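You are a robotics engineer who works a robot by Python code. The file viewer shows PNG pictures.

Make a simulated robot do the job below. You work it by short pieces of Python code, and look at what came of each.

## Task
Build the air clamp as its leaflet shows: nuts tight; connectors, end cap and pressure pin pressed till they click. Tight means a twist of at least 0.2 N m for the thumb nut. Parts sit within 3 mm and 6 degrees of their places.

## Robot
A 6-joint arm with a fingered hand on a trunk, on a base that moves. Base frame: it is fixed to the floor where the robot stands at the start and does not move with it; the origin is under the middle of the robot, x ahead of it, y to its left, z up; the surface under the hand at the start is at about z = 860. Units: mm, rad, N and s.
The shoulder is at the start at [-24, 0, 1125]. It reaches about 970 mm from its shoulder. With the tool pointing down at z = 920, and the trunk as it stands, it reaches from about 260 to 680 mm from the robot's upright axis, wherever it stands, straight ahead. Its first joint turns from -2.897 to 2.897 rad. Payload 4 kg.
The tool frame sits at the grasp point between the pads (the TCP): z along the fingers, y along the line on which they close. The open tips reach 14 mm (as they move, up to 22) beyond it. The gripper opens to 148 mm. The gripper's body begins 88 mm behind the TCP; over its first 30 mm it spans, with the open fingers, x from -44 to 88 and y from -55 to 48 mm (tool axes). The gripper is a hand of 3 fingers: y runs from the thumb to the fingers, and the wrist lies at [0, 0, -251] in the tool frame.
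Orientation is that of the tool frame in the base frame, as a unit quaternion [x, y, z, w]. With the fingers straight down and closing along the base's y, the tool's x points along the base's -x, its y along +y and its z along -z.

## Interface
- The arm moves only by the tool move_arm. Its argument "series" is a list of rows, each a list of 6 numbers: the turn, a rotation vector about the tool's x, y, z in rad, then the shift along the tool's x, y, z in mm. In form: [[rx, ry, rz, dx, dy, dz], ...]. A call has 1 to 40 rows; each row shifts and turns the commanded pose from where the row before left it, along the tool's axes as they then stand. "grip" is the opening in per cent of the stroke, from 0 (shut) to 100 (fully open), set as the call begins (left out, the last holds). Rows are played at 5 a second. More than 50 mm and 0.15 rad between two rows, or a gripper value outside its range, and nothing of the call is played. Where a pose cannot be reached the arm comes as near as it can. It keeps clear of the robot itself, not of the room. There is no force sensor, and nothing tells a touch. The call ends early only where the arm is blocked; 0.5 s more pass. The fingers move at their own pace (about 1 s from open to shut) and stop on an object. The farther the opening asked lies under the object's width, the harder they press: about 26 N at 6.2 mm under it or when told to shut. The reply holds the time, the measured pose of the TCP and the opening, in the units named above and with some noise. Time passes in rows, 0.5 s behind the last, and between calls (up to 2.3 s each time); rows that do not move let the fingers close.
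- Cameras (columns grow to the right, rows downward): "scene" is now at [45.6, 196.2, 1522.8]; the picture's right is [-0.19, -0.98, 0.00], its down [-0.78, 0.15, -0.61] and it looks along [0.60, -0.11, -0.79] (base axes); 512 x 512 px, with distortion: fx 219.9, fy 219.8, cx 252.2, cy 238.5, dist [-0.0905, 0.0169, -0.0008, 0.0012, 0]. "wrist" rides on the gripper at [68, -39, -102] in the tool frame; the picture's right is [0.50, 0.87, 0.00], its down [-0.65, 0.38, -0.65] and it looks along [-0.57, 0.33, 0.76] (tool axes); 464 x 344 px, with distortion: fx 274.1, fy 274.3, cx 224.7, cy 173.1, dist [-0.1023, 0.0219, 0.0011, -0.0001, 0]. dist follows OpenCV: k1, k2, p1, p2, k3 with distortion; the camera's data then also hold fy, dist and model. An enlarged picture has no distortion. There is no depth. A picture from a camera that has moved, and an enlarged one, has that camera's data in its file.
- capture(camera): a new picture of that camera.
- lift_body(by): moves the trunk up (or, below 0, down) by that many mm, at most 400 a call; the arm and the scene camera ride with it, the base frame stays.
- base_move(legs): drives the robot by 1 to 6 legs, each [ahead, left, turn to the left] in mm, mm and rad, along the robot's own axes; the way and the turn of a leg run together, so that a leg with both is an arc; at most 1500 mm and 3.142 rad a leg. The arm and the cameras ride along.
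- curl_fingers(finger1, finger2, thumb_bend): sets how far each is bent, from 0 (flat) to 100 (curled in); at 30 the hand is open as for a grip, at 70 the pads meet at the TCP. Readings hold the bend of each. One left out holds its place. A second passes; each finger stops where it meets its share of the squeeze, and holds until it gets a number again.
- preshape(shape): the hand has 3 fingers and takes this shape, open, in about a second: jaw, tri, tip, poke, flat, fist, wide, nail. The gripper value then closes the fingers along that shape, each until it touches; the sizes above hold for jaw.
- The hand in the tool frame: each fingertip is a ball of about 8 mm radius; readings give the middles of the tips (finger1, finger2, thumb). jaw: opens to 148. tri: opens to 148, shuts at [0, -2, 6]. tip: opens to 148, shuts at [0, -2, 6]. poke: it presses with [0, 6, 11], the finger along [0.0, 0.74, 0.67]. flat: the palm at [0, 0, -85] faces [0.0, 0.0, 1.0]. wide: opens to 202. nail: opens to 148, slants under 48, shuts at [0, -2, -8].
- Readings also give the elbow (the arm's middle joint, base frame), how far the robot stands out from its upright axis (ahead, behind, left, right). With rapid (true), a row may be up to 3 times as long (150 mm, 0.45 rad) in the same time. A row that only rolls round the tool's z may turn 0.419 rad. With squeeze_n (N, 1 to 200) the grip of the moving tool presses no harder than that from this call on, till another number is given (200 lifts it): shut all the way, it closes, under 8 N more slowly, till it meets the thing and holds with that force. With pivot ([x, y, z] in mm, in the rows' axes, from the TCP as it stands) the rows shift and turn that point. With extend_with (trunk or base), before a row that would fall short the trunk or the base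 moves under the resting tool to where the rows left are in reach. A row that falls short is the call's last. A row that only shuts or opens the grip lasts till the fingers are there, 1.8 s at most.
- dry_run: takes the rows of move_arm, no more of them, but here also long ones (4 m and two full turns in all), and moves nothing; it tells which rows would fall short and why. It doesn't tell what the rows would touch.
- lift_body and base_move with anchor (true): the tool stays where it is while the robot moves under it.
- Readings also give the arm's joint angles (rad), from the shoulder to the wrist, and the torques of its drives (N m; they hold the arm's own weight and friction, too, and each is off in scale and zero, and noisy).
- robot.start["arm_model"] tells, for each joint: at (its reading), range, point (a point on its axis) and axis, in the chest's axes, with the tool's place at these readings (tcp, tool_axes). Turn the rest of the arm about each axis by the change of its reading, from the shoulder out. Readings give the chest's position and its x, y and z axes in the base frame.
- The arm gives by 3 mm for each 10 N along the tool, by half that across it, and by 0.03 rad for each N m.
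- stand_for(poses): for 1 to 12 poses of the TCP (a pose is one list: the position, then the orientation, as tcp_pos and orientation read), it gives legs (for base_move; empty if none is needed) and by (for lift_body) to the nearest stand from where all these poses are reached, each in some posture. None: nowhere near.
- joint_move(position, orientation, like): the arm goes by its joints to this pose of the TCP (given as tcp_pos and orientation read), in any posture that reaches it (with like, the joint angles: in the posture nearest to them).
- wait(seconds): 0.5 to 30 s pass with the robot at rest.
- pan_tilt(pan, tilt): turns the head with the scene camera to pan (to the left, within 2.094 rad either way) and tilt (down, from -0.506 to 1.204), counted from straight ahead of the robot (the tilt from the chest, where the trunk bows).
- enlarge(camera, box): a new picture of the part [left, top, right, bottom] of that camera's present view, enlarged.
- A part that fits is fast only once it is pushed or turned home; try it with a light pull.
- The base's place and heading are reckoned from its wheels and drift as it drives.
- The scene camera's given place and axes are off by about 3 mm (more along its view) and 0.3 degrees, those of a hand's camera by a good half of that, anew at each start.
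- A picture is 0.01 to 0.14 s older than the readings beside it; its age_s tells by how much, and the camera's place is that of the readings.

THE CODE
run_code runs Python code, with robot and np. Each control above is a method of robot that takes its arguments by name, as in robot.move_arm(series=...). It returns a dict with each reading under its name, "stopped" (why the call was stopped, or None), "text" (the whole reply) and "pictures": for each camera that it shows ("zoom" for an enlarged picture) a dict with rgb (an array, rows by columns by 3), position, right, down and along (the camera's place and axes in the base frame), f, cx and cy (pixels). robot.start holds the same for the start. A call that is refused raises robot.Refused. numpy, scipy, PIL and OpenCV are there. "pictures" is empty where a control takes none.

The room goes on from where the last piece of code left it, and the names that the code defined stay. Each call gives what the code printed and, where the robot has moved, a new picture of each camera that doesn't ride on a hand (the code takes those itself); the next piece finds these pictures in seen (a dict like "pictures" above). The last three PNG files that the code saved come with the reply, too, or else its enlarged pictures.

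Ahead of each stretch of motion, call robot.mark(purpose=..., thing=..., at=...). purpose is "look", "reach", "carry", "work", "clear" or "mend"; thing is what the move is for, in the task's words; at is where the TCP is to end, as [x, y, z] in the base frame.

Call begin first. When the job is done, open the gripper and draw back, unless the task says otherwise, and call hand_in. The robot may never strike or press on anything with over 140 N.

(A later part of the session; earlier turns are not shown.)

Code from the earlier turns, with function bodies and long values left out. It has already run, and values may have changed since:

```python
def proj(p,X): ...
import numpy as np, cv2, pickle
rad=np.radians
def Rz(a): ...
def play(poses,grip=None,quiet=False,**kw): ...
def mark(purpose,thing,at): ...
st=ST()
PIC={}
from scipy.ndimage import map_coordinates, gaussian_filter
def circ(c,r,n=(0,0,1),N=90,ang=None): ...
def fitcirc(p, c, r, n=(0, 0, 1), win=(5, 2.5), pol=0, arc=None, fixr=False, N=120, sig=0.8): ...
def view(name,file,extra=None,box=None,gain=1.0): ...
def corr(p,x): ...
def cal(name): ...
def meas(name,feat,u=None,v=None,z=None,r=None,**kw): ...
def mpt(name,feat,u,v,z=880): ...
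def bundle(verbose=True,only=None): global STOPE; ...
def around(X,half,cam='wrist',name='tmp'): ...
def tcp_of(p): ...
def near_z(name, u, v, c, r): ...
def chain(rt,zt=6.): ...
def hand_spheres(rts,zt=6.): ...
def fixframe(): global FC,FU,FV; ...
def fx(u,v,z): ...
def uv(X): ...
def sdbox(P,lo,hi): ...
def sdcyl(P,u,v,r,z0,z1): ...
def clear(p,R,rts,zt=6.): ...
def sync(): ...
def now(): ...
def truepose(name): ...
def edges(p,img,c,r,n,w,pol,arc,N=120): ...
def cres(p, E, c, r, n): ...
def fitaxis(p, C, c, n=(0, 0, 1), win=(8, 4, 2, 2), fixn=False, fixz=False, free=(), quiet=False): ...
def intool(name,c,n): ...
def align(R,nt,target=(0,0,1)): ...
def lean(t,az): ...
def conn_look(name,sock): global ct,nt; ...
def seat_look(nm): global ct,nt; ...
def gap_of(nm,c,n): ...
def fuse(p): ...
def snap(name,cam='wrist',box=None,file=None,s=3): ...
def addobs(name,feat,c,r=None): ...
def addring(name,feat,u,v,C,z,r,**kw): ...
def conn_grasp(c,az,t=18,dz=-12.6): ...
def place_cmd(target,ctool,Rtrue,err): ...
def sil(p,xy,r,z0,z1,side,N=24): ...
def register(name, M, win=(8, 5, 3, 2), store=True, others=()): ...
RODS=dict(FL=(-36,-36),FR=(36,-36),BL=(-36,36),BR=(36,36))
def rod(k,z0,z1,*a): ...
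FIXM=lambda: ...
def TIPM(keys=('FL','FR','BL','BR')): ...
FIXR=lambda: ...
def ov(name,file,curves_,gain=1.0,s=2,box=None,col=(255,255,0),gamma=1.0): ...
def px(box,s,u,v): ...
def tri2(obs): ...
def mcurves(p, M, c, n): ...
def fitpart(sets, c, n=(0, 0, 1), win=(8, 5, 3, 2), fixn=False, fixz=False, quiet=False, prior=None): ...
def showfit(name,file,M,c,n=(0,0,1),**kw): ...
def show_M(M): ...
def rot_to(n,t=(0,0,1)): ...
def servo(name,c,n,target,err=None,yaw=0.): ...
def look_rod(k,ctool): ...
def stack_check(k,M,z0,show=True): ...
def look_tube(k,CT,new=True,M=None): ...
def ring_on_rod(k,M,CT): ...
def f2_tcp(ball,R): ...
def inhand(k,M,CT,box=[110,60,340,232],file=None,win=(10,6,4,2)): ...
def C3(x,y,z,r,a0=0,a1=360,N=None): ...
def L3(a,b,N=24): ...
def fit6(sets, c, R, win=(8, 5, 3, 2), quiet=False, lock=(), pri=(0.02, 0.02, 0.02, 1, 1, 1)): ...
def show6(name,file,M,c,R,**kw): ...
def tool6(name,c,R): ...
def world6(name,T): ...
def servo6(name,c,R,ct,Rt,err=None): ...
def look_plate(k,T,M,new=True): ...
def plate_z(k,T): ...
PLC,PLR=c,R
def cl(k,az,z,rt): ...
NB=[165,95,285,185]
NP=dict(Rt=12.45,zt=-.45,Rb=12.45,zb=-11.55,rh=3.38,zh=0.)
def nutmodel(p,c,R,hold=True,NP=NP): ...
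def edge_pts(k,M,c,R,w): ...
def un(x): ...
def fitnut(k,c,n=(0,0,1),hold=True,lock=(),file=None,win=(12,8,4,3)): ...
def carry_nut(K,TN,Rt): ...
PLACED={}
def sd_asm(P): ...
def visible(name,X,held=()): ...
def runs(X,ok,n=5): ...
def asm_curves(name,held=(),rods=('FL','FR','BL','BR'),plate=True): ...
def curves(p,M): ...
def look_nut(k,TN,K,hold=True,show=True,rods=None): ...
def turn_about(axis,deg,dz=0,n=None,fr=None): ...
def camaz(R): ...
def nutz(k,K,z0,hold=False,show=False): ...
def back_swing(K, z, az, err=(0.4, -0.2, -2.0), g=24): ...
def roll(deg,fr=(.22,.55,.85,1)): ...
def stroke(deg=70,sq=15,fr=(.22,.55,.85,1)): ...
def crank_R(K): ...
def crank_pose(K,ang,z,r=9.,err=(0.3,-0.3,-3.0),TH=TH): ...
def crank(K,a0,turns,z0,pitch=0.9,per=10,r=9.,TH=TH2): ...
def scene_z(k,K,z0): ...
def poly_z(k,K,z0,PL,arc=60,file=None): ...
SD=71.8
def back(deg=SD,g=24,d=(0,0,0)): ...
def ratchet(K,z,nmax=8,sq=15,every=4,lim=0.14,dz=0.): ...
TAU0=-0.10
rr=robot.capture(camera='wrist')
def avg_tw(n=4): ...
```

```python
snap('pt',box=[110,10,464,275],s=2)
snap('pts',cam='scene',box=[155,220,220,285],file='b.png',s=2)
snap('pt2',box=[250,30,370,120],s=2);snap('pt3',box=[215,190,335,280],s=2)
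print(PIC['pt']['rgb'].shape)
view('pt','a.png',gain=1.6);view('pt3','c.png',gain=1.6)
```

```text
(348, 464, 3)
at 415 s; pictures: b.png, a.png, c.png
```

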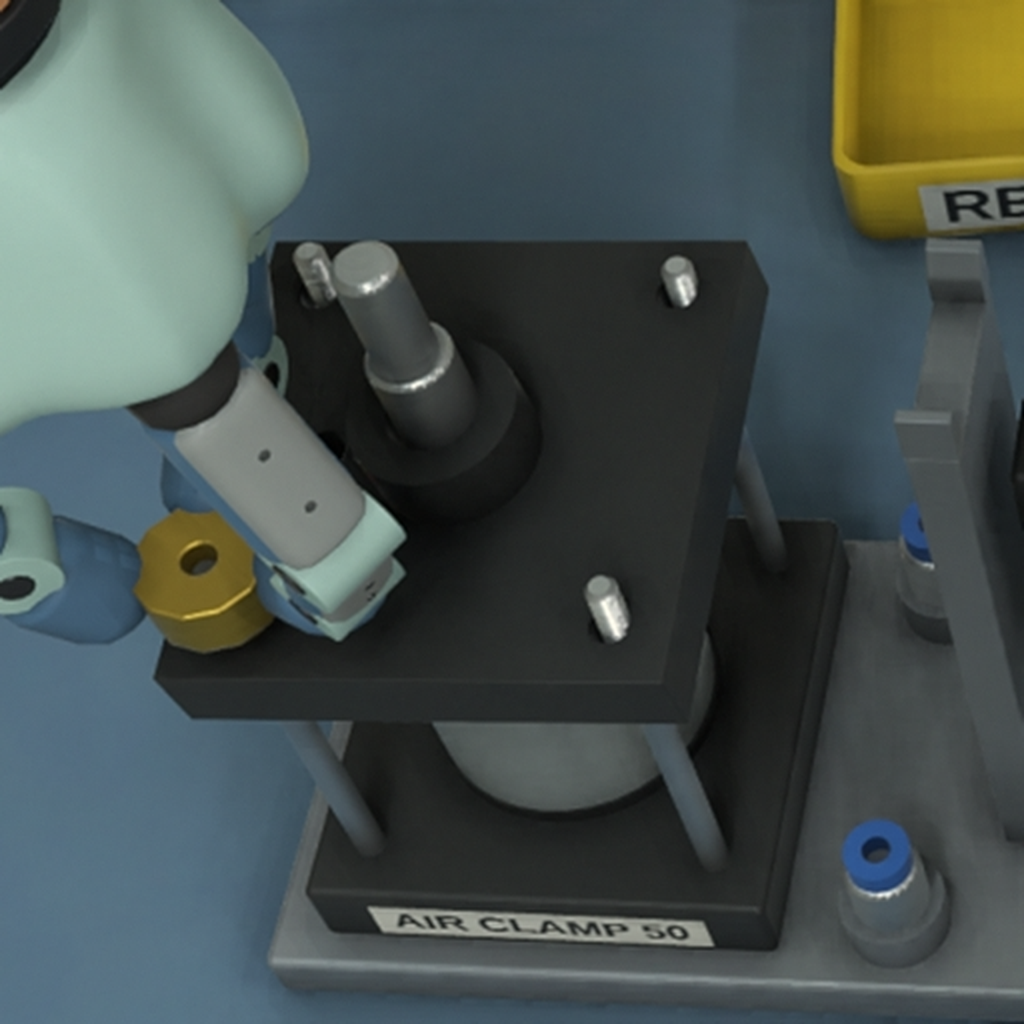

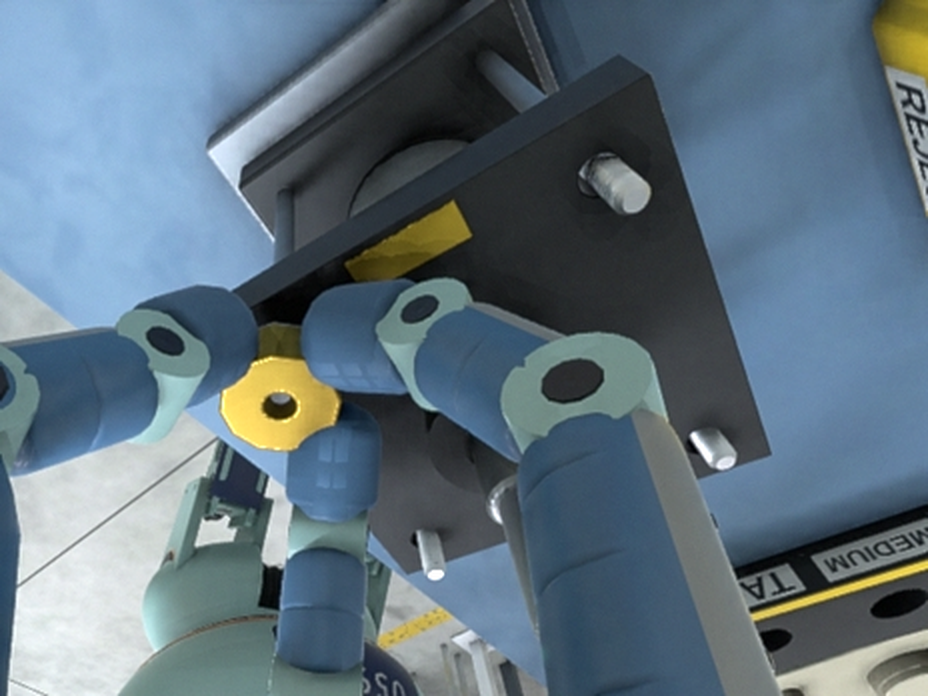

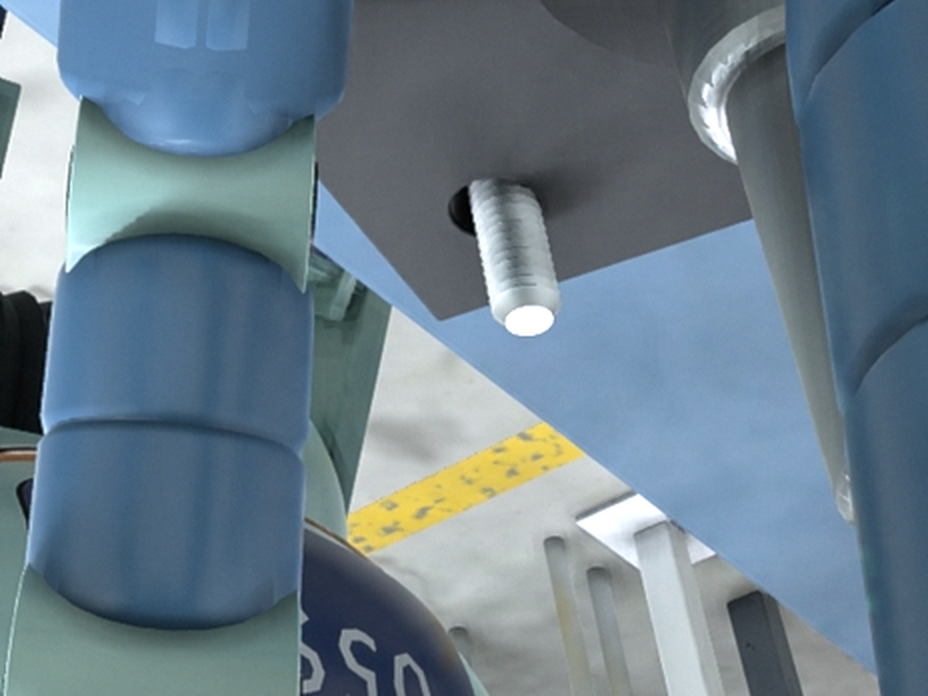

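```python
def plate_model(name,held=(),c=None,R=None):
    c=PLC if c is None else c;R=PLR if R is None else R
    p=cal(name);out=[];cs=[(-48,-48),(48,-48),(48,48),(-48,48)]
    for a,b in zip(cs,cs[1:]+cs[:1]):
        a=np.array(a,float);b=np.array(b,float);a,b=a+(b-a)*.03,b+(a-b)*.03
        Ls=[L3(np.r_[a,0],np.r_[b,0],40)]
        if (R.T@(p['position']-c))[:2]@((a+b)/96)>60:Ls.append(L3(np.r_[a,-16],np.r_[b,-16],40))
        for X in Ls:out+=runs(X,visible(name,PLC+X@PLR.T,held))
    return out
cN=fx(*RODS['FL'],1007);held=[(cN-[0,0,6],15.5),(cN-[0,0,16],9)]
def rodsM(name,held,rods,z0=994):
    p=cal(name);C=[]
    for k in RODS:
        xy=fx(*RODS[k],0)
        if k in rods:C+=[sil(p,xy,2.97,z0,1001,s,12) for s in (1,-1)]+[circ(fx(*RODS[k],1003),1.98,N=16)]
        C+=[sil(p,xy,2.97,897,965,s,24) for s in (1,-1)]
    out=[]
    for X in C:out+=runs(X,visible(name,X,held))
    return out
for k in ('pt','pt2','pt3'):PIC[k]['marks']=[]
register('pt',rodsM('pt',held,('FR','BL','BR')),win=(5,3,2,2),others=[('pt2',rodsM('pt2',held,('BL',))),('pt3',rodsM('pt3',held,('FR',)))])
M=plate_model('pt',held);c6,R6=fit6([('pt',M)],PLC,PLR,win=(10,7,4,2,2))
print(uv(c6));
for k in RODS:print(k,uv(c6+R6@np.r_[RODS[k],0]))
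show6('pt','a.png',M,c6,R6,gain=1.6);view('pt','b.png',gain=1.5)
```

```text
reg [0.28 0.14 0.68 0.92 0.54 0.18] res 0.23 236
part c [499.31 398.38 991.02] tilt deg [-3.85  3.57] az -96.60 res 0.06 137
[ -1.25  -1.29 991.02]
FL [-36.89 -37.36 986.41]
FR [ 35.01 -37.03 990.32]
BL [-37.51  34.44 991.72]
BR [ 34.39  34.77 995.63]
at 415 s; pictures: a.png, b.png
```

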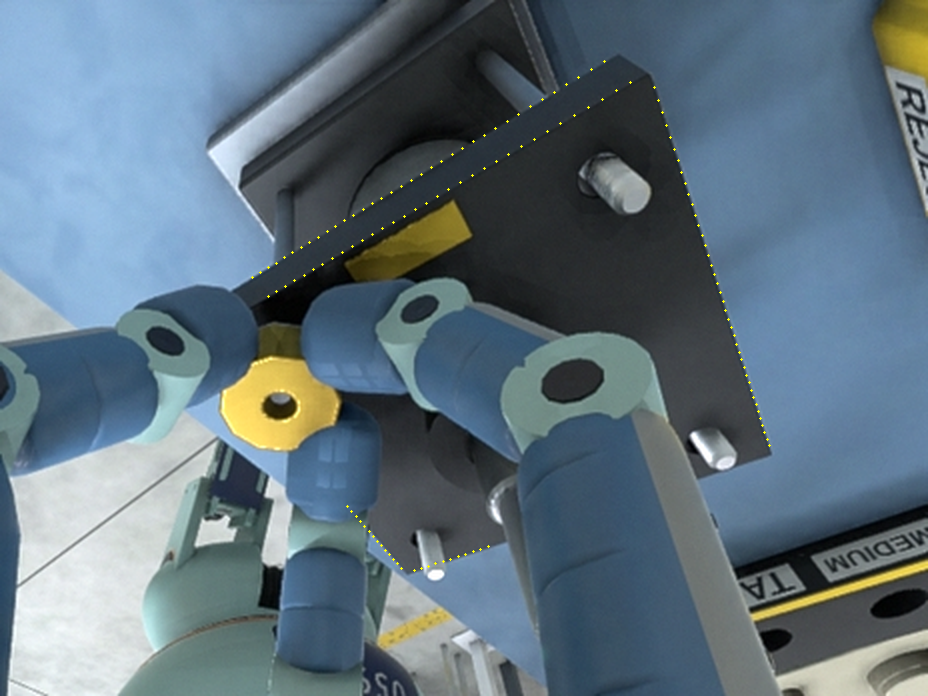

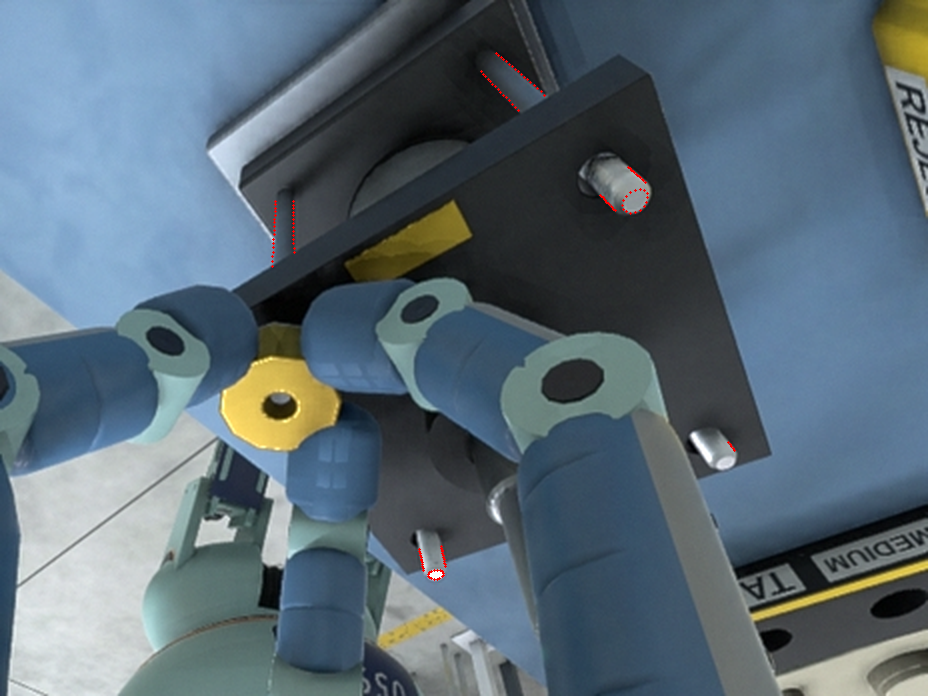

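```python
def plate_tilt(K,k='pt',c0=None,R0=None,file=None,ztop=1007.3,box=[20,0,444,318]):
    snap(k,box=box,s=2);cN=fx(*RODS[K],ztop);held=[(cN-[0,0,6],15.5),(cN-[0,0,16],9)]
    rods=[r for r in RODS if r not in PLACED and r!=K]
    register(k,rodsM(k,held,rods,996),win=(5,3,2,2))
    M=plate_model(k,held);c,R=fit6([(k,M)],PLC if c0 is None else c0,PLR if R0 is None else R0,win=(7,5,3,2,2),quiet=True)
    print('plate',uv(c),'tilt %.2f'%np.degrees(np.arccos(R[2,2])),{q:round(float((c+R@np.r_[RODS[q],0])[2]),1) for q in RODS},sum(map(len,M)))
    if file:show6(k,file,M,c,R,gain=1.6)
    return c,R
mark('mend','thumb nut',st.p)
r=play(roll(-55,(.3,.7,1)),quiet=True);print(r['joint torques'],r['fingertips'],camaz(st.R))
for i in range(2):
    back(-SD);tw=stroke(-SD,20,(.2,.52,.84,1))
back(-SD)
c6,R6=plate_tilt('FL',c0=c6,R0=R6,file='a.png')
snap('n0',box=NB,s=2);view('n0','c.png',gain=1.1)
```

```text
[5.48, -26.68, -0.35, -5.74, -4.22, 0.97, -0.26] [[-11.0, 0.9, -7.1], [-10.5, -12.7, -2.1], [0.5, -8.1, 3.9]] 104.31092346026121
stroke: t 420.1 twist -0.33 tau [-1.44, -25.13, -0.72, -7.44, 0.35, -1.43, -0.43] w 18.6 [[7.8, 16.4, 4.9], [-16.6, -1.7, 4.8], [-0.7, -15.5, 4.9]] None
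stroke: t 424.3 twist -0.37 tau [-1.65, -28.07, -0.51, -8.47, -0.37, -1.41, -0.47] w 16.4 [[10.5, 17.1, 5.6], [-16.5, -1.8, 2.6], [-0.5, -13.2, 5.3]] None
reg [ 0.06  0.01  1.58 -0.15  0.12 -0.39] res 0.23 149
plate [ -1.03  -1.03 991.25] tilt 6.42 {'FL': 985.6, 'FR': 990.3, 'BL': 992.2, 'BR': 996.9} 136
at 426 s; pictures: scene, a.png, c.png
```

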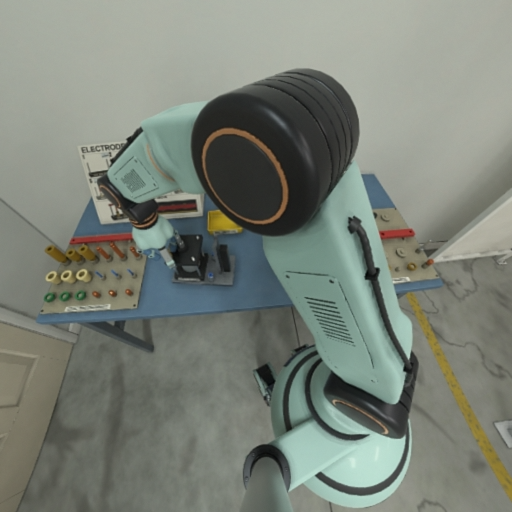

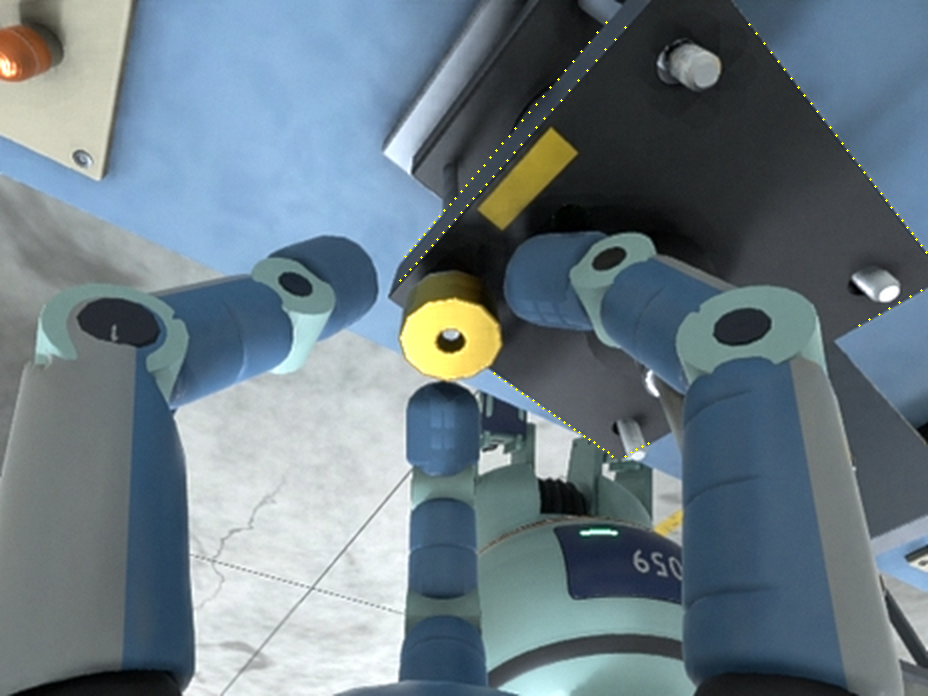

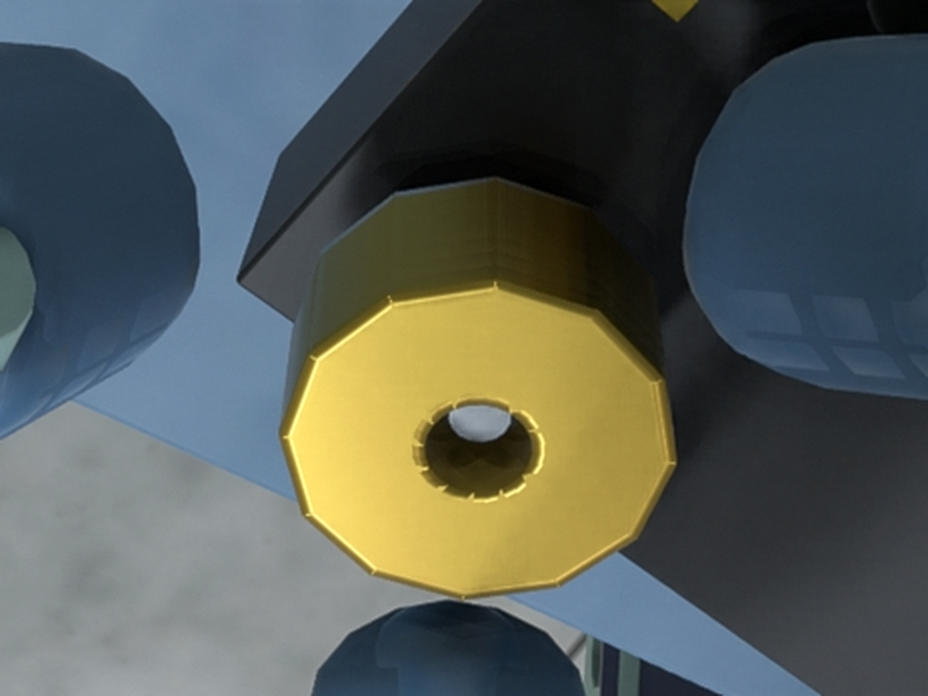

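```python
print(NP)
def nutfine(k,K,z0=1006.7,file=None,hold=False):
    # nut top centre, yaw, and the depth of the rod's tip under the nut's top
    p=cal(k);c=fx(*RODS[K],z0);img=gaussian_filter(PIC[k]['rgb'].astype(float),(.8,.8,0))
    c,_=fitpart([(k,[('c',0,12.27,[(95,165),(195,265)]),('c',-12.38,12.22,[(-25,25)]),('c',0,3.41,[(-80,80)])])],c,win=(16,10,6,4),fixn=True,fixz=True,quiet=True)
    o=np.array(p['position'])-c;a0=np.degrees(np.arctan2(o[1],o[0]));best=[]
    gm=np.sqrt(sum(np.gradient(img,axis=a)**2 for a in (0,1)).sum(2))
    for y in np.arange(0,30,3.):
        R=Rz(rad(y));M=nutmodel(p,c,R,hold)[1:];c2,R=fit6([(k,M)],c,R,win=(3,2,2),lock=(2,3,4),quiet=True)
        q=np.concatenate([proj(p,c2+X@R.T) for X in M]);best.append((np.log(1+map_coordinates(gm,[q[:,1],q[:,0]],order=1,mode='nearest')).mean(),c2,R,M))
    s,c,R,M=max(best,key=lambda b:b[0]);yaw=np.degrees(np.arctan2(R[1,0],R[0,0]))%30
    ch,_=fitpart([(k,[('c',0,3.41,[(-70,70)])])],c,win=(3,2),fixn=True,fixz=True,quiet=True)
    ds=np.arange(2,7,.02);an=rad(a0+180+np.linspace(-35,35,15));g=img.sum(2);sc=[]
    for d in ds:
        f=lambda r:map_coordinates(g,proj(p,circ(ch-[0,0,d],r,ang=None,N=4)[:0].reshape(0,3) if 0 else ch-[0,0,d]+r*np.c_[np.cos(an),np.sin(an),0*an]).T[::-1],order=3).mean()
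        sc.append(f(1.88)-f(2.08))
    d=ds[int(np.argmax(sc))]
    print(k,'yaw %.1f'%yaw,'tip depth %.2f'%d,'-> top %.2f'%(1003+d),'hole-centre',(ch-c)[:2])
    if file:ov(k,file,[c+X@R.T for X in M]+[ch-[0,0,d]+1.98*np.c_[np.cos(an),np.sin(an),0*an]],gain=1.2)
    return yaw,d
nutfine('nr','FL',file='a.png',hold=True);nutfine('n0','FL',file='b.png')
```

```text
{'Rt': np.float64(12.549195765074511), 'zt': np.float64(0.02510857007655837), 'Rb': np.float64(12.500763084776086), 'zb': np.float64(-12.37540901258448), 'rh': np.float64(3.415769574625818), 'zh': 0.0}
nr yaw 25.1 tip depth 2.96 -> top 1005.96 hole-centre [-0.33  0.  ]
n0 yaw 27.0 tip depth 2.98 -> top 1005.98 hole-centre [-0.15 -0.12]
at 426 s; pictures: a.png, b.png
```

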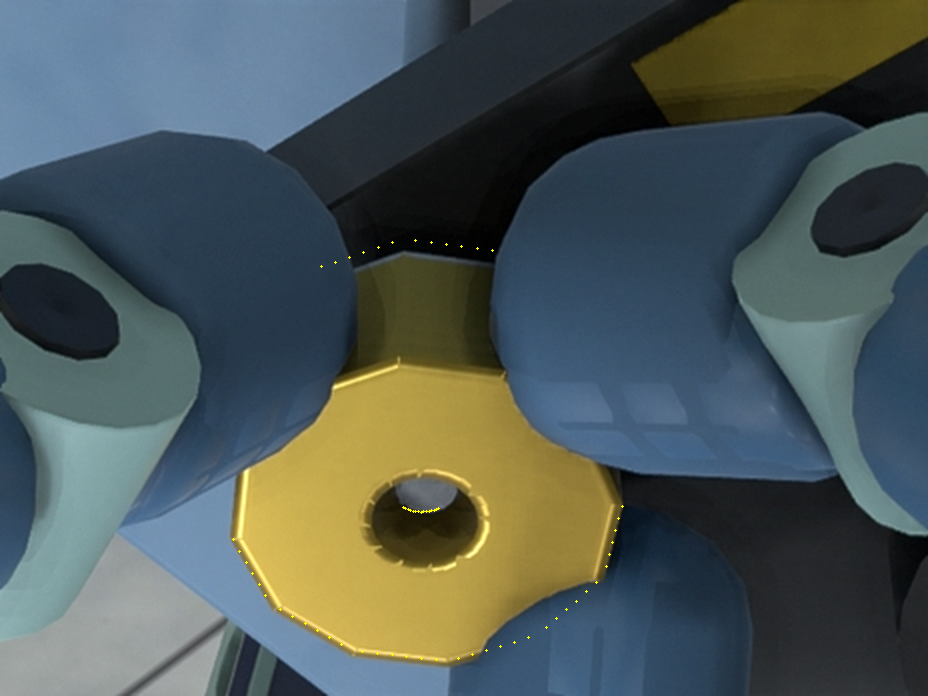

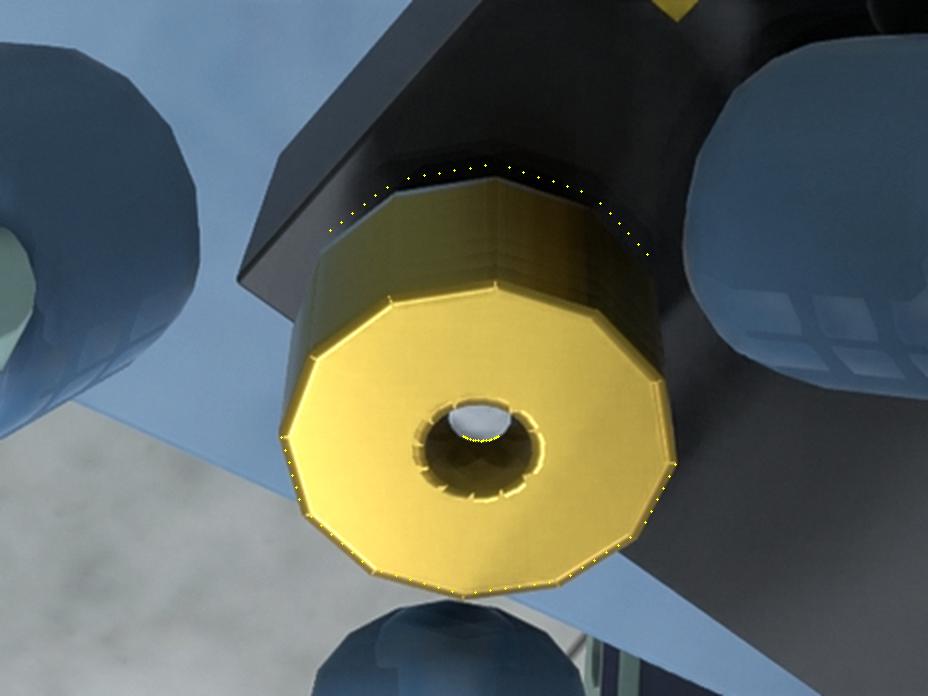

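```python
p=cal('n0');c=fx(*RODS['FL'],1006.0);R=Rz(rad(27))
c1,_=fitpart([('n0',[('c',0,12.27,[(95,265)]),('c',0,3.41,[(-80,80)])])],c,win=(16,10,6,4),fixn=True,fixz=True)
def nutfull(p,c,R):
    M=nutmodel(p,c,R,False);o=R.T@(np.array(p['position'])-c);a0=np.degrees(np.arctan2(o[1],o[0]))
    return M
M=nutfull(p,c1,R)
c2,R2=fit6([('n0',M)],c1,R,win=(8,6,4,2,2),pri=(.01,.01,.01,.1,.1,.1));print(uv(c2),uv(c2-20*R2[:,2]))
show6('n0','a.png',M,c2,R2,gain=1.2)
snap('pts',cam='scene',box=[155,220,220,285],s=2);view('pts','b.png',gain=1.8)
snap('pw',box=[170,0,370,150],s=2);view('pw','c.png',gain=2)
```

```text
part c [ 469.17  436.93 1006.  ] tilt deg [0. 0.] res 0.99 87
part c [ 467.67  435.9  1003.55] tilt deg [ 2.04 -0.94] az 26.05 res 0.26 80
[ -34.72  -37.18 1003.55] [-34.96 -37.93 983.56]
at 426 s; pictures: a.png, b.png, c.png
```

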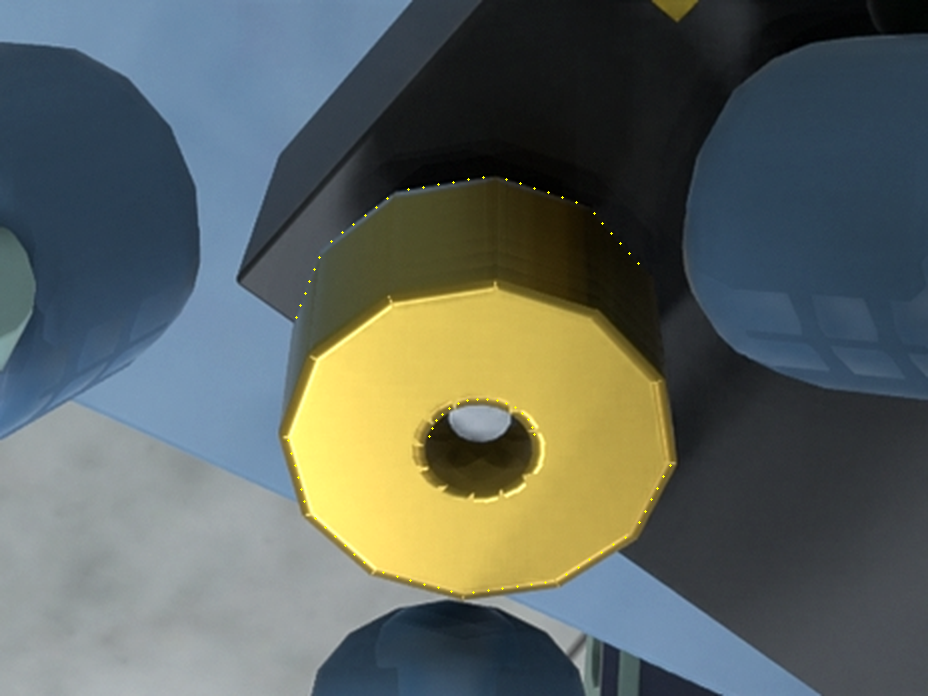

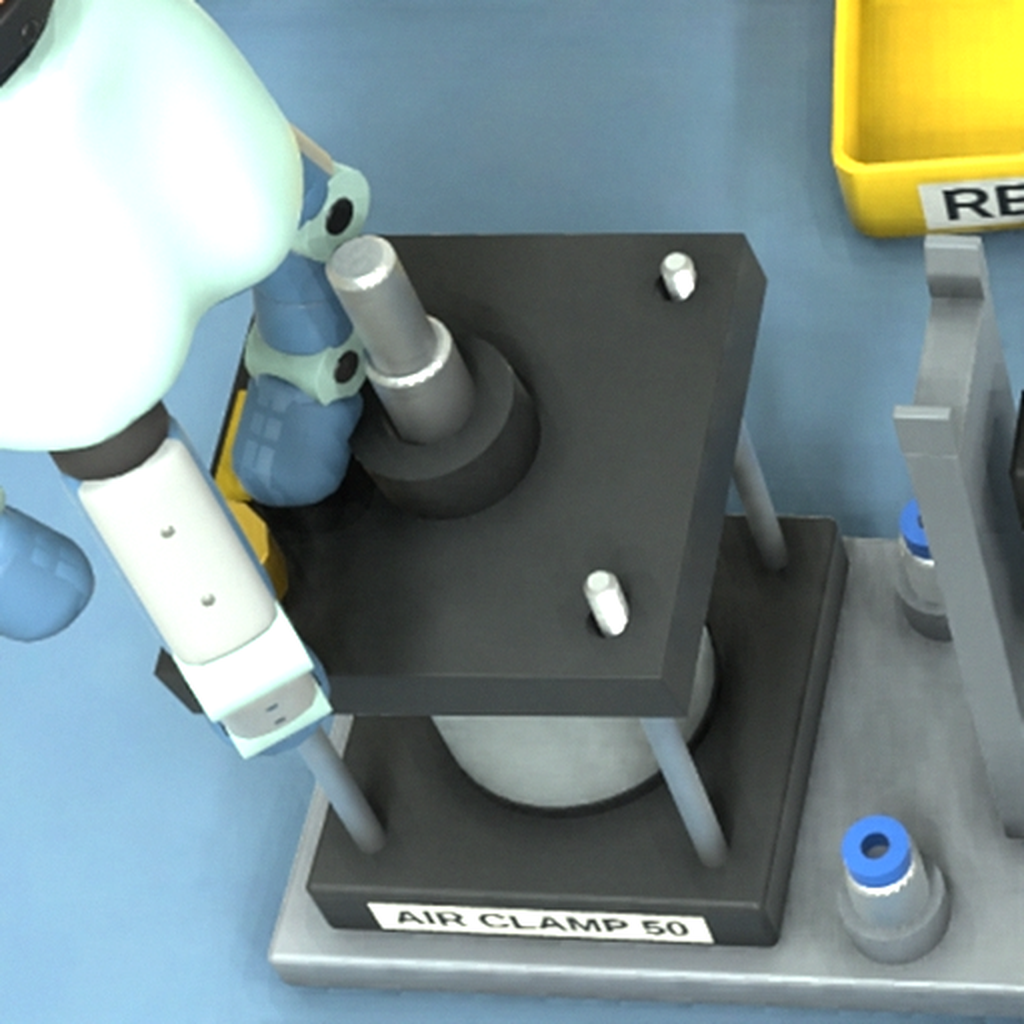

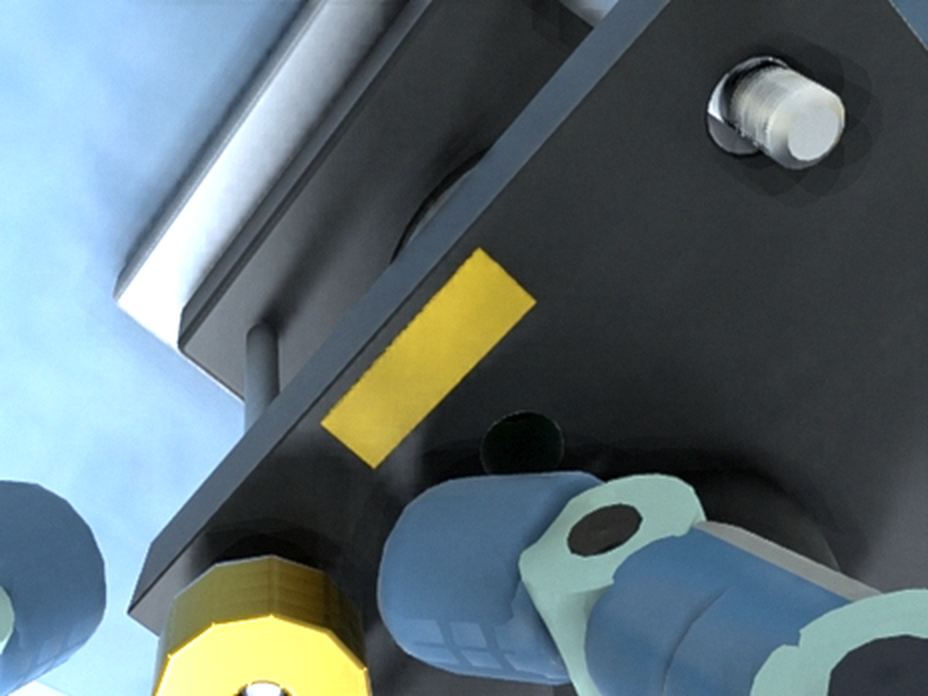

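```python
mark('mend','thumb nut',st.p)
def rd(r,tag=''):
    t=r['joint torques'];print(tag,'t %.1f twist %.2f'%(r['time'],t[6]-TAU0),t,'w',r['width'],r['fingertips'],r['stopped']);return t[6]-TAU0
P0=st.p.copy();R0=st.R.copy()
def lean(deg,y,x=0):
    R=R0@Rz(rad(deg));return (P0+R@np.array([x,y,0]),R)
r=play([(P0,R0)]*2+[lean(-8,2),lean(-22,3.5)],grip=0,squeeze_n=200,quiet=True);rd(r)
snap('n1',box=NB,s=2);nutfine('n1','FL',1005.5,hold=True,file='a.png')
r=play([lean(-34,3.5),lean(-46,3.5)],quiet=True);rd(r)
snap('n2',box=NB,s=2);nutfine('n2','FL',1005.5,hold=True,file='b.png')
r=play([lean(-58,3.5),lean(-70,3.5)],quiet=True);rd(r)
snap('n3',box=NB,s=2);nutfine('n3','FL',1005.5,hold=True,file='c.png')
```

```text
t 428.5 twist -0.19 [0.43, -23.99, -0.56, -4.74, -1.02, 0.99, -0.29] w 20.3 [[12.6, 10.2, 4.6], [-16.7, 5.5, 4.8], [0.0, -15.8, 5.4]] None
n1 yaw 24.5 tip depth 2.86 -> top 1005.86 hole-centre [-0.07  0.32]
 t 429.3 twist -0.20 [1.06, -25.22, -0.71, -5.81, -1.63, -0.11, -0.3] w 20.7 [[13.6, 9.5, 4.3], [-15.1, 5.8, 4.7], [0.0, -15.8, 5.4]] None
n2 yaw 0.1 tip depth 3.58 -> top 1006.58 hole-centre [-0.2   0.01]
 t 430.2 twist -0.08 [0.29, -24.84, -0.57, -7.28, -0.94, -1.26, -0.18] w 21.5 [[16.7, 6.0, 4.3], [-10.7, 10.3, 4.7], [0.1, -17.2, 5.4]] None
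n3 yaw 5.7 tip depth 3.68 -> top 1006.68 hole-centre [ 0.18 -0.09]
at 430 s; pictures: scene, a.png, b.png, c.png
```

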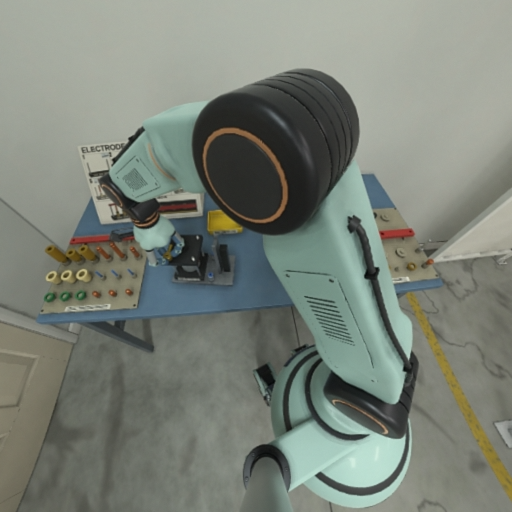

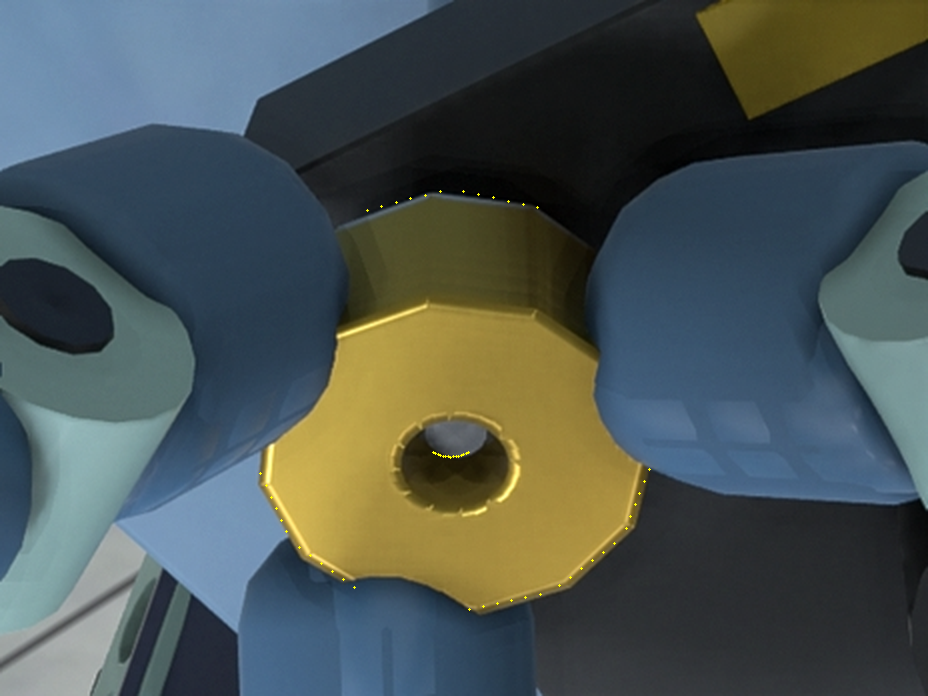

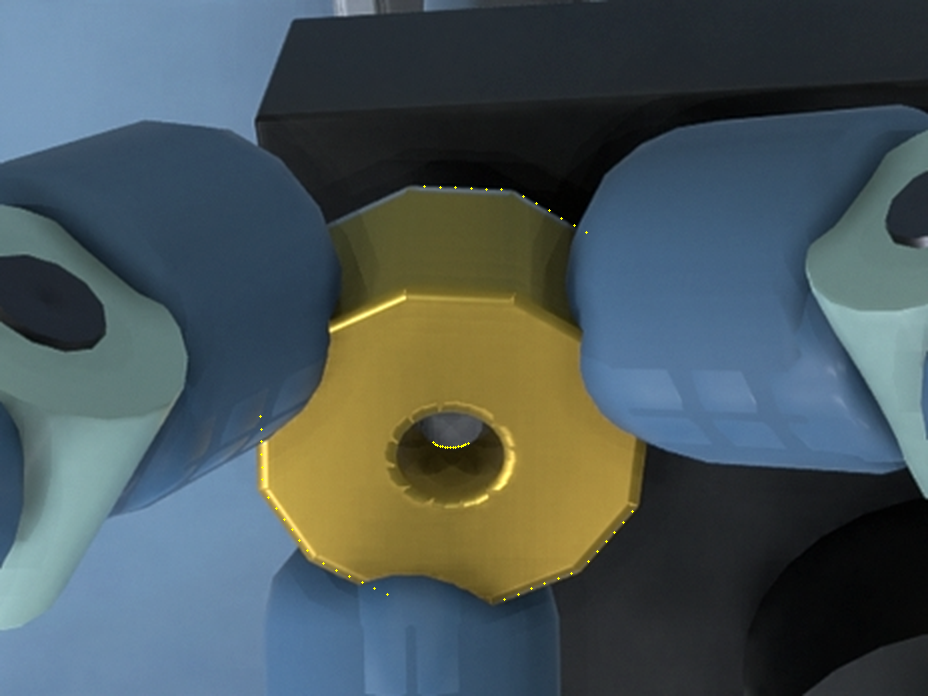

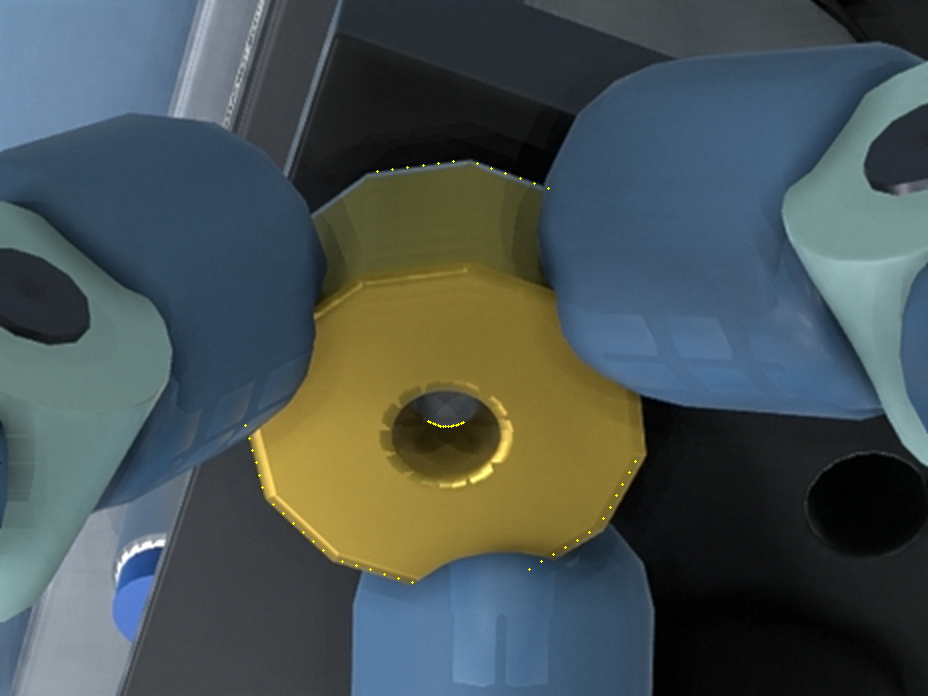

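```python
r=back(-70,d=P0-st.p)
c6,R6=plate_tilt('FL',c0=c6,R0=R6,ztop=1006.5);snap('n0',box=NB,s=2);nutfine('n0','FL',1006)
for i in range(2):
    tw=stroke(-SD,22,(.2,.52,.84,1));back(-SD)
    c6,R6=plate_tilt('FL',c0=c6,R0=R6,file='a.png',ztop=1006.5);snap('n0',box=NB,s=2);nutfine('n0','FL',1006.2,file='b.png')
```

```text
reg [ 0.22  0.81  0.7  -0.06 -0.11  0.1 ] res 0.22 146
plate [ -1.16  -0.92 991.23] tilt 5.97 {'FL': 986.0, 'FR': 990.6, 'BL': 991.9, 'BR': 996.5} 134
n0 yaw 24.5 tip depth 3.76 -> top 1006.76 hole-centre [-0.25 -0.09]
stroke: t 434.0 twist -0.12 tau [-1.0, -25.53, -0.57, -6.39, 0.05, -0.84, -0.22] w 22.5 [[14.9, 8.4, 5.1], [-15.9, 6.7, 4.6], [0.4, -15.6, 4.7]] None
reg [-0.44 -0.25  1.15 -0.02 -0.2  -0.1 ] res 0.23 150
plate [ -1.13  -0.95 990.94] tilt 5.55 {'FL': 986.1, 'FR': 990.1, 'BL': 991.7, 'BR': 995.8} 136
n0 yaw 29.6 tip depth 3.88 -> top 1006.88 hole-centre [-0.22 -0.1 ]
stroke: t 437.9 twist 0.00 tau [0.7, -25.18, -0.05, -5.97, -0.99, 0.2, -0.1] w 19.5 [[15.3, 8.5, 5.3], [-16.3, 8.2, 5.5], [-0.6, -14.6, 4.5]] None
reg [ 0.04  0.02  1.55  0.14 -0.01  0.06] res 0.23 146
plate [ -1.07  -0.75 990.57] tilt 4.91 {'FL': 986.2, 'FR': 990.0, 'BL': 991.1, 'BR': 994.9} 138
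n0 yaw 23.0 tip depth 4.04 -> top 1007.04 hole-centre [-0.26 -0.03]
at 440 s; pictures: scene, a.png, b.png
```

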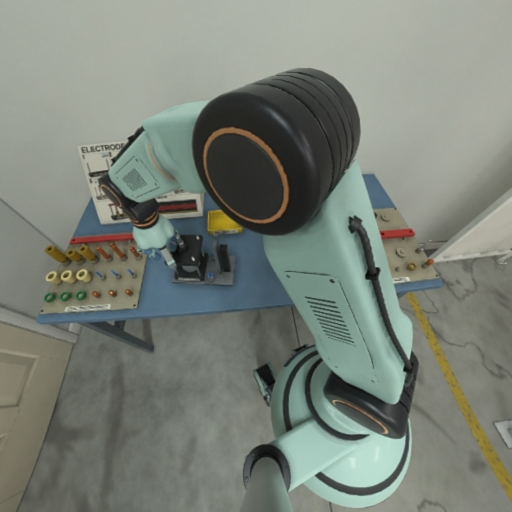

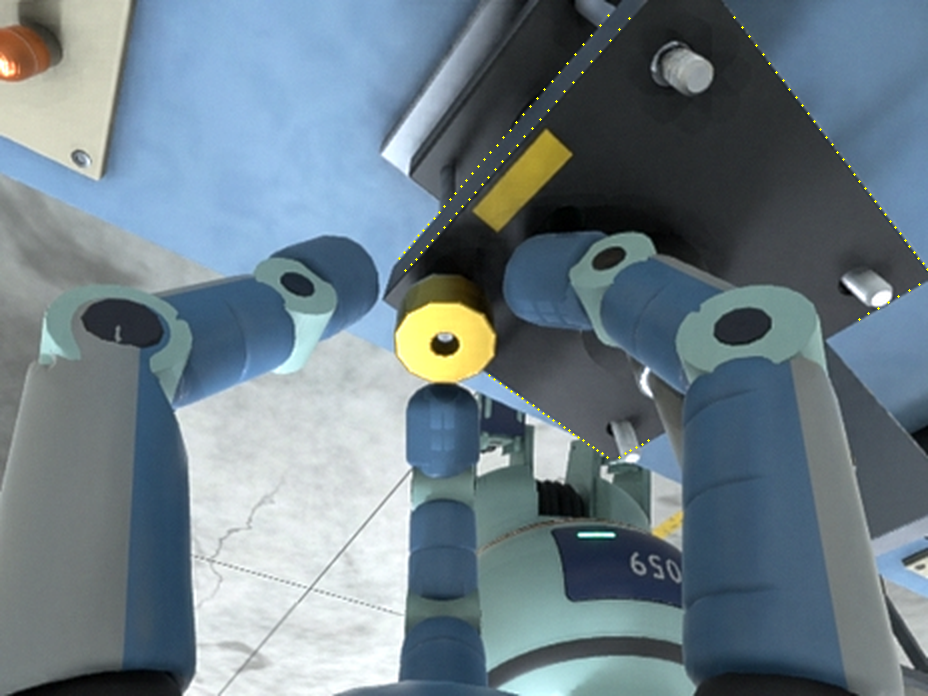

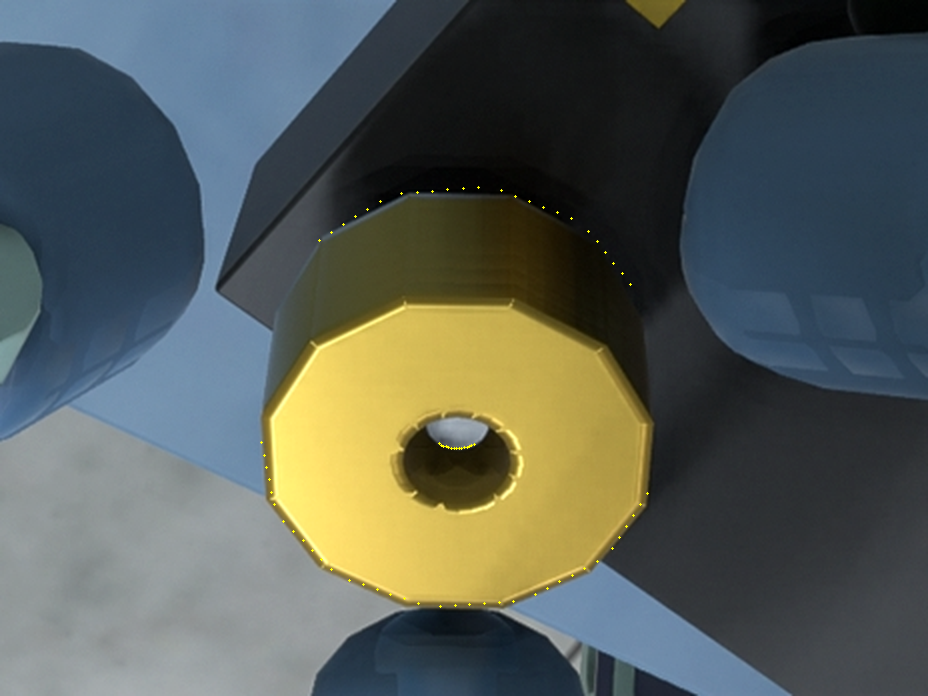

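```python
TL=[4.91]
for i in range(7):
    tw=stroke(-SD,15,(.2,.52,.84,1));back(-SD,d=(0,0,0.15))
    c6,R6=plate_tilt('FL',c0=c6,R0=R6,file='a.png',ztop=1007.5);snap('n0',box=NB,s=2);nutfine('n0','FL',1006.4+.17*i,file='b.png')
    TL.append(np.degrees(np.arccos(R6[2,2])))
    if TL[-1]<1.0:break
```

```text
stroke: t 442.3 twist -0.10 tau [-1.25, -25.65, -0.61, -6.08, 0.0, -0.05, -0.2] w 19.3 [[13.8, 9.9, 5.6], [-16.7, 8.7, 5.0], [-0.1, -15.7, 5.7]] None
reg [ 0.47 -0.25  1.78 -0.06  0.18 -0.48] res 0.23 146
plate [ -1.14  -0.56 990.35] tilt 4.57 {'FL': 986.4, 'FR': 989.4, 'BL': 991.3, 'BR': 994.3} 138
n0 yaw 9.1 tip depth 3.66 -> top 1006.66 hole-centre [ 0.29 -0.03]
stroke: t 446.9 twist -0.07 tau [-1.34, -24.37, -0.41, -6.11, 0.34, -0.56, -0.17] w 20.6 [[15.1, 9.4, 5.2], [-16.5, 7.9, 4.9], [0.2, -15.3, 4.7]] None
reg [-0.03  0.07  1.37 -0.01 -0.1   0.12] res 0.22 155
plate [ -1.19  -0.52 990.19] tilt 3.98 {'FL': 986.8, 'FR': 989.1, 'BL': 991.3, 'BR': 993.6} 139
n0 yaw 7.4 tip depth 3.94 -> top 1006.94 hole-centre [0.23 0.02]
stroke: t 451.2 twist -0.10 tau [-1.48, -26.5, -0.96, -6.64, 0.16, -0.43, -0.2] w 21.1 [[14.2, 8.5, 4.3], [-15.0, 8.1, 4.9], [-0.1, -15.6, 5.0]] None
reg [ 0.23  0.49  1.36  0.11 -0.03  0.16] res 0.23 149
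plate [ -0.91  -0.4  989.7 ] tilt 3.17 {'FL': 987.0, 'FR': 988.8, 'BL': 990.6, 'BR': 992.4} 138
n0 yaw 22.6 tip depth 4.12 -> top 1007.12 hole-centre [ 0.28 -0.06]
stroke: t 455.5 twist -0.11 tau [-1.61, -26.0, -0.5, -6.53, 0.25, -0.57, -0.21] w 20.7 [[15.3, 9.4, 4.9], [-16.0, 7.9, 6.4], [-0.1, -16.1, 5.0]] None
reg [ 0.72 -0.07  0.94 -0.02 -0.08  0.02] res 0.21 145
plate [ -0.93  -0.16 989.25] tilt 2.58 {'FL': 987.1, 'FR': 988.4, 'BL': 990.1, 'BR': 991.4} 135
n0 yaw 26.0 tip depth 4.24 -> top 1007.24 hole-centre [0.23 0.05]
stroke: t 459.9 twist -0.11 tau [-1.23, -25.7, -0.51, -6.52, 0.38, -0.64, -0.21] w 20.3 [[15.7, 8.5, 4.9], [-17.1, 8.8, 6.4], [0.2, -15.7, 5.1]] None
reg [ 0.01 -0.04  1.02 -0.04 -0.17  0.08] res 0.24 149
plate [ -1.06   0.02 989.05] tilt 1.99 {'FL': 987.6, 'FR': 988.1, 'BL': 990.0, 'BR': 990.5} 136
n0 yaw 14.6 tip depth 4.54 -> top 1007.54 hole-centre [0.21 0.01]
stroke: t 464.2 twist -0.10 tau [-1.7, -27.04, -0.7, -7.23, 0.57, -1.07, -0.2] w 20.1 [[14.2, 9.7, 5.4], [-15.7, 7.3, 6.0], [0.0, -16.2, 4.6]] None
reg [ 0.57  0.71  1.97 -0.14  0.08 -0.31] res 0.23 152
plate [ -0.9    0.12 988.68] tilt 1.41 {'FL': 987.7, 'FR': 987.9, 'BL': 989.5, 'BR': 989.6} 137
n0 yaw 25.7 tip depth 5.66 -> top 1008.66 hole-centre [-0.01 -0.03]
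stroke: t 468.6 twist 0.03 tau [-1.53, -22.79, -0.8, -5.53, 0.24, -0.55, -0.07] w 21.0 [[15.0, 9.7, 4.9], [-16.4, 7.4, 5.8], [-0.3, -16.0, 5.2]] None
reg [ 0.18 -0.02  1.41 -0.02 -0.16  0.01] res 0.23 147
plate [ -0.86   0.21 988.4 ] tilt 1.02 {'FL': 987.9, 'FR': 987.6, 'BL': 989.2, 'BR': 988.9} 138
n0 yaw 0.8 tip depth 6.98 -> top 1009.98 hole-centre [-0.04  0.15]
at 470 s; pictures: scene, a.png, b.png
```

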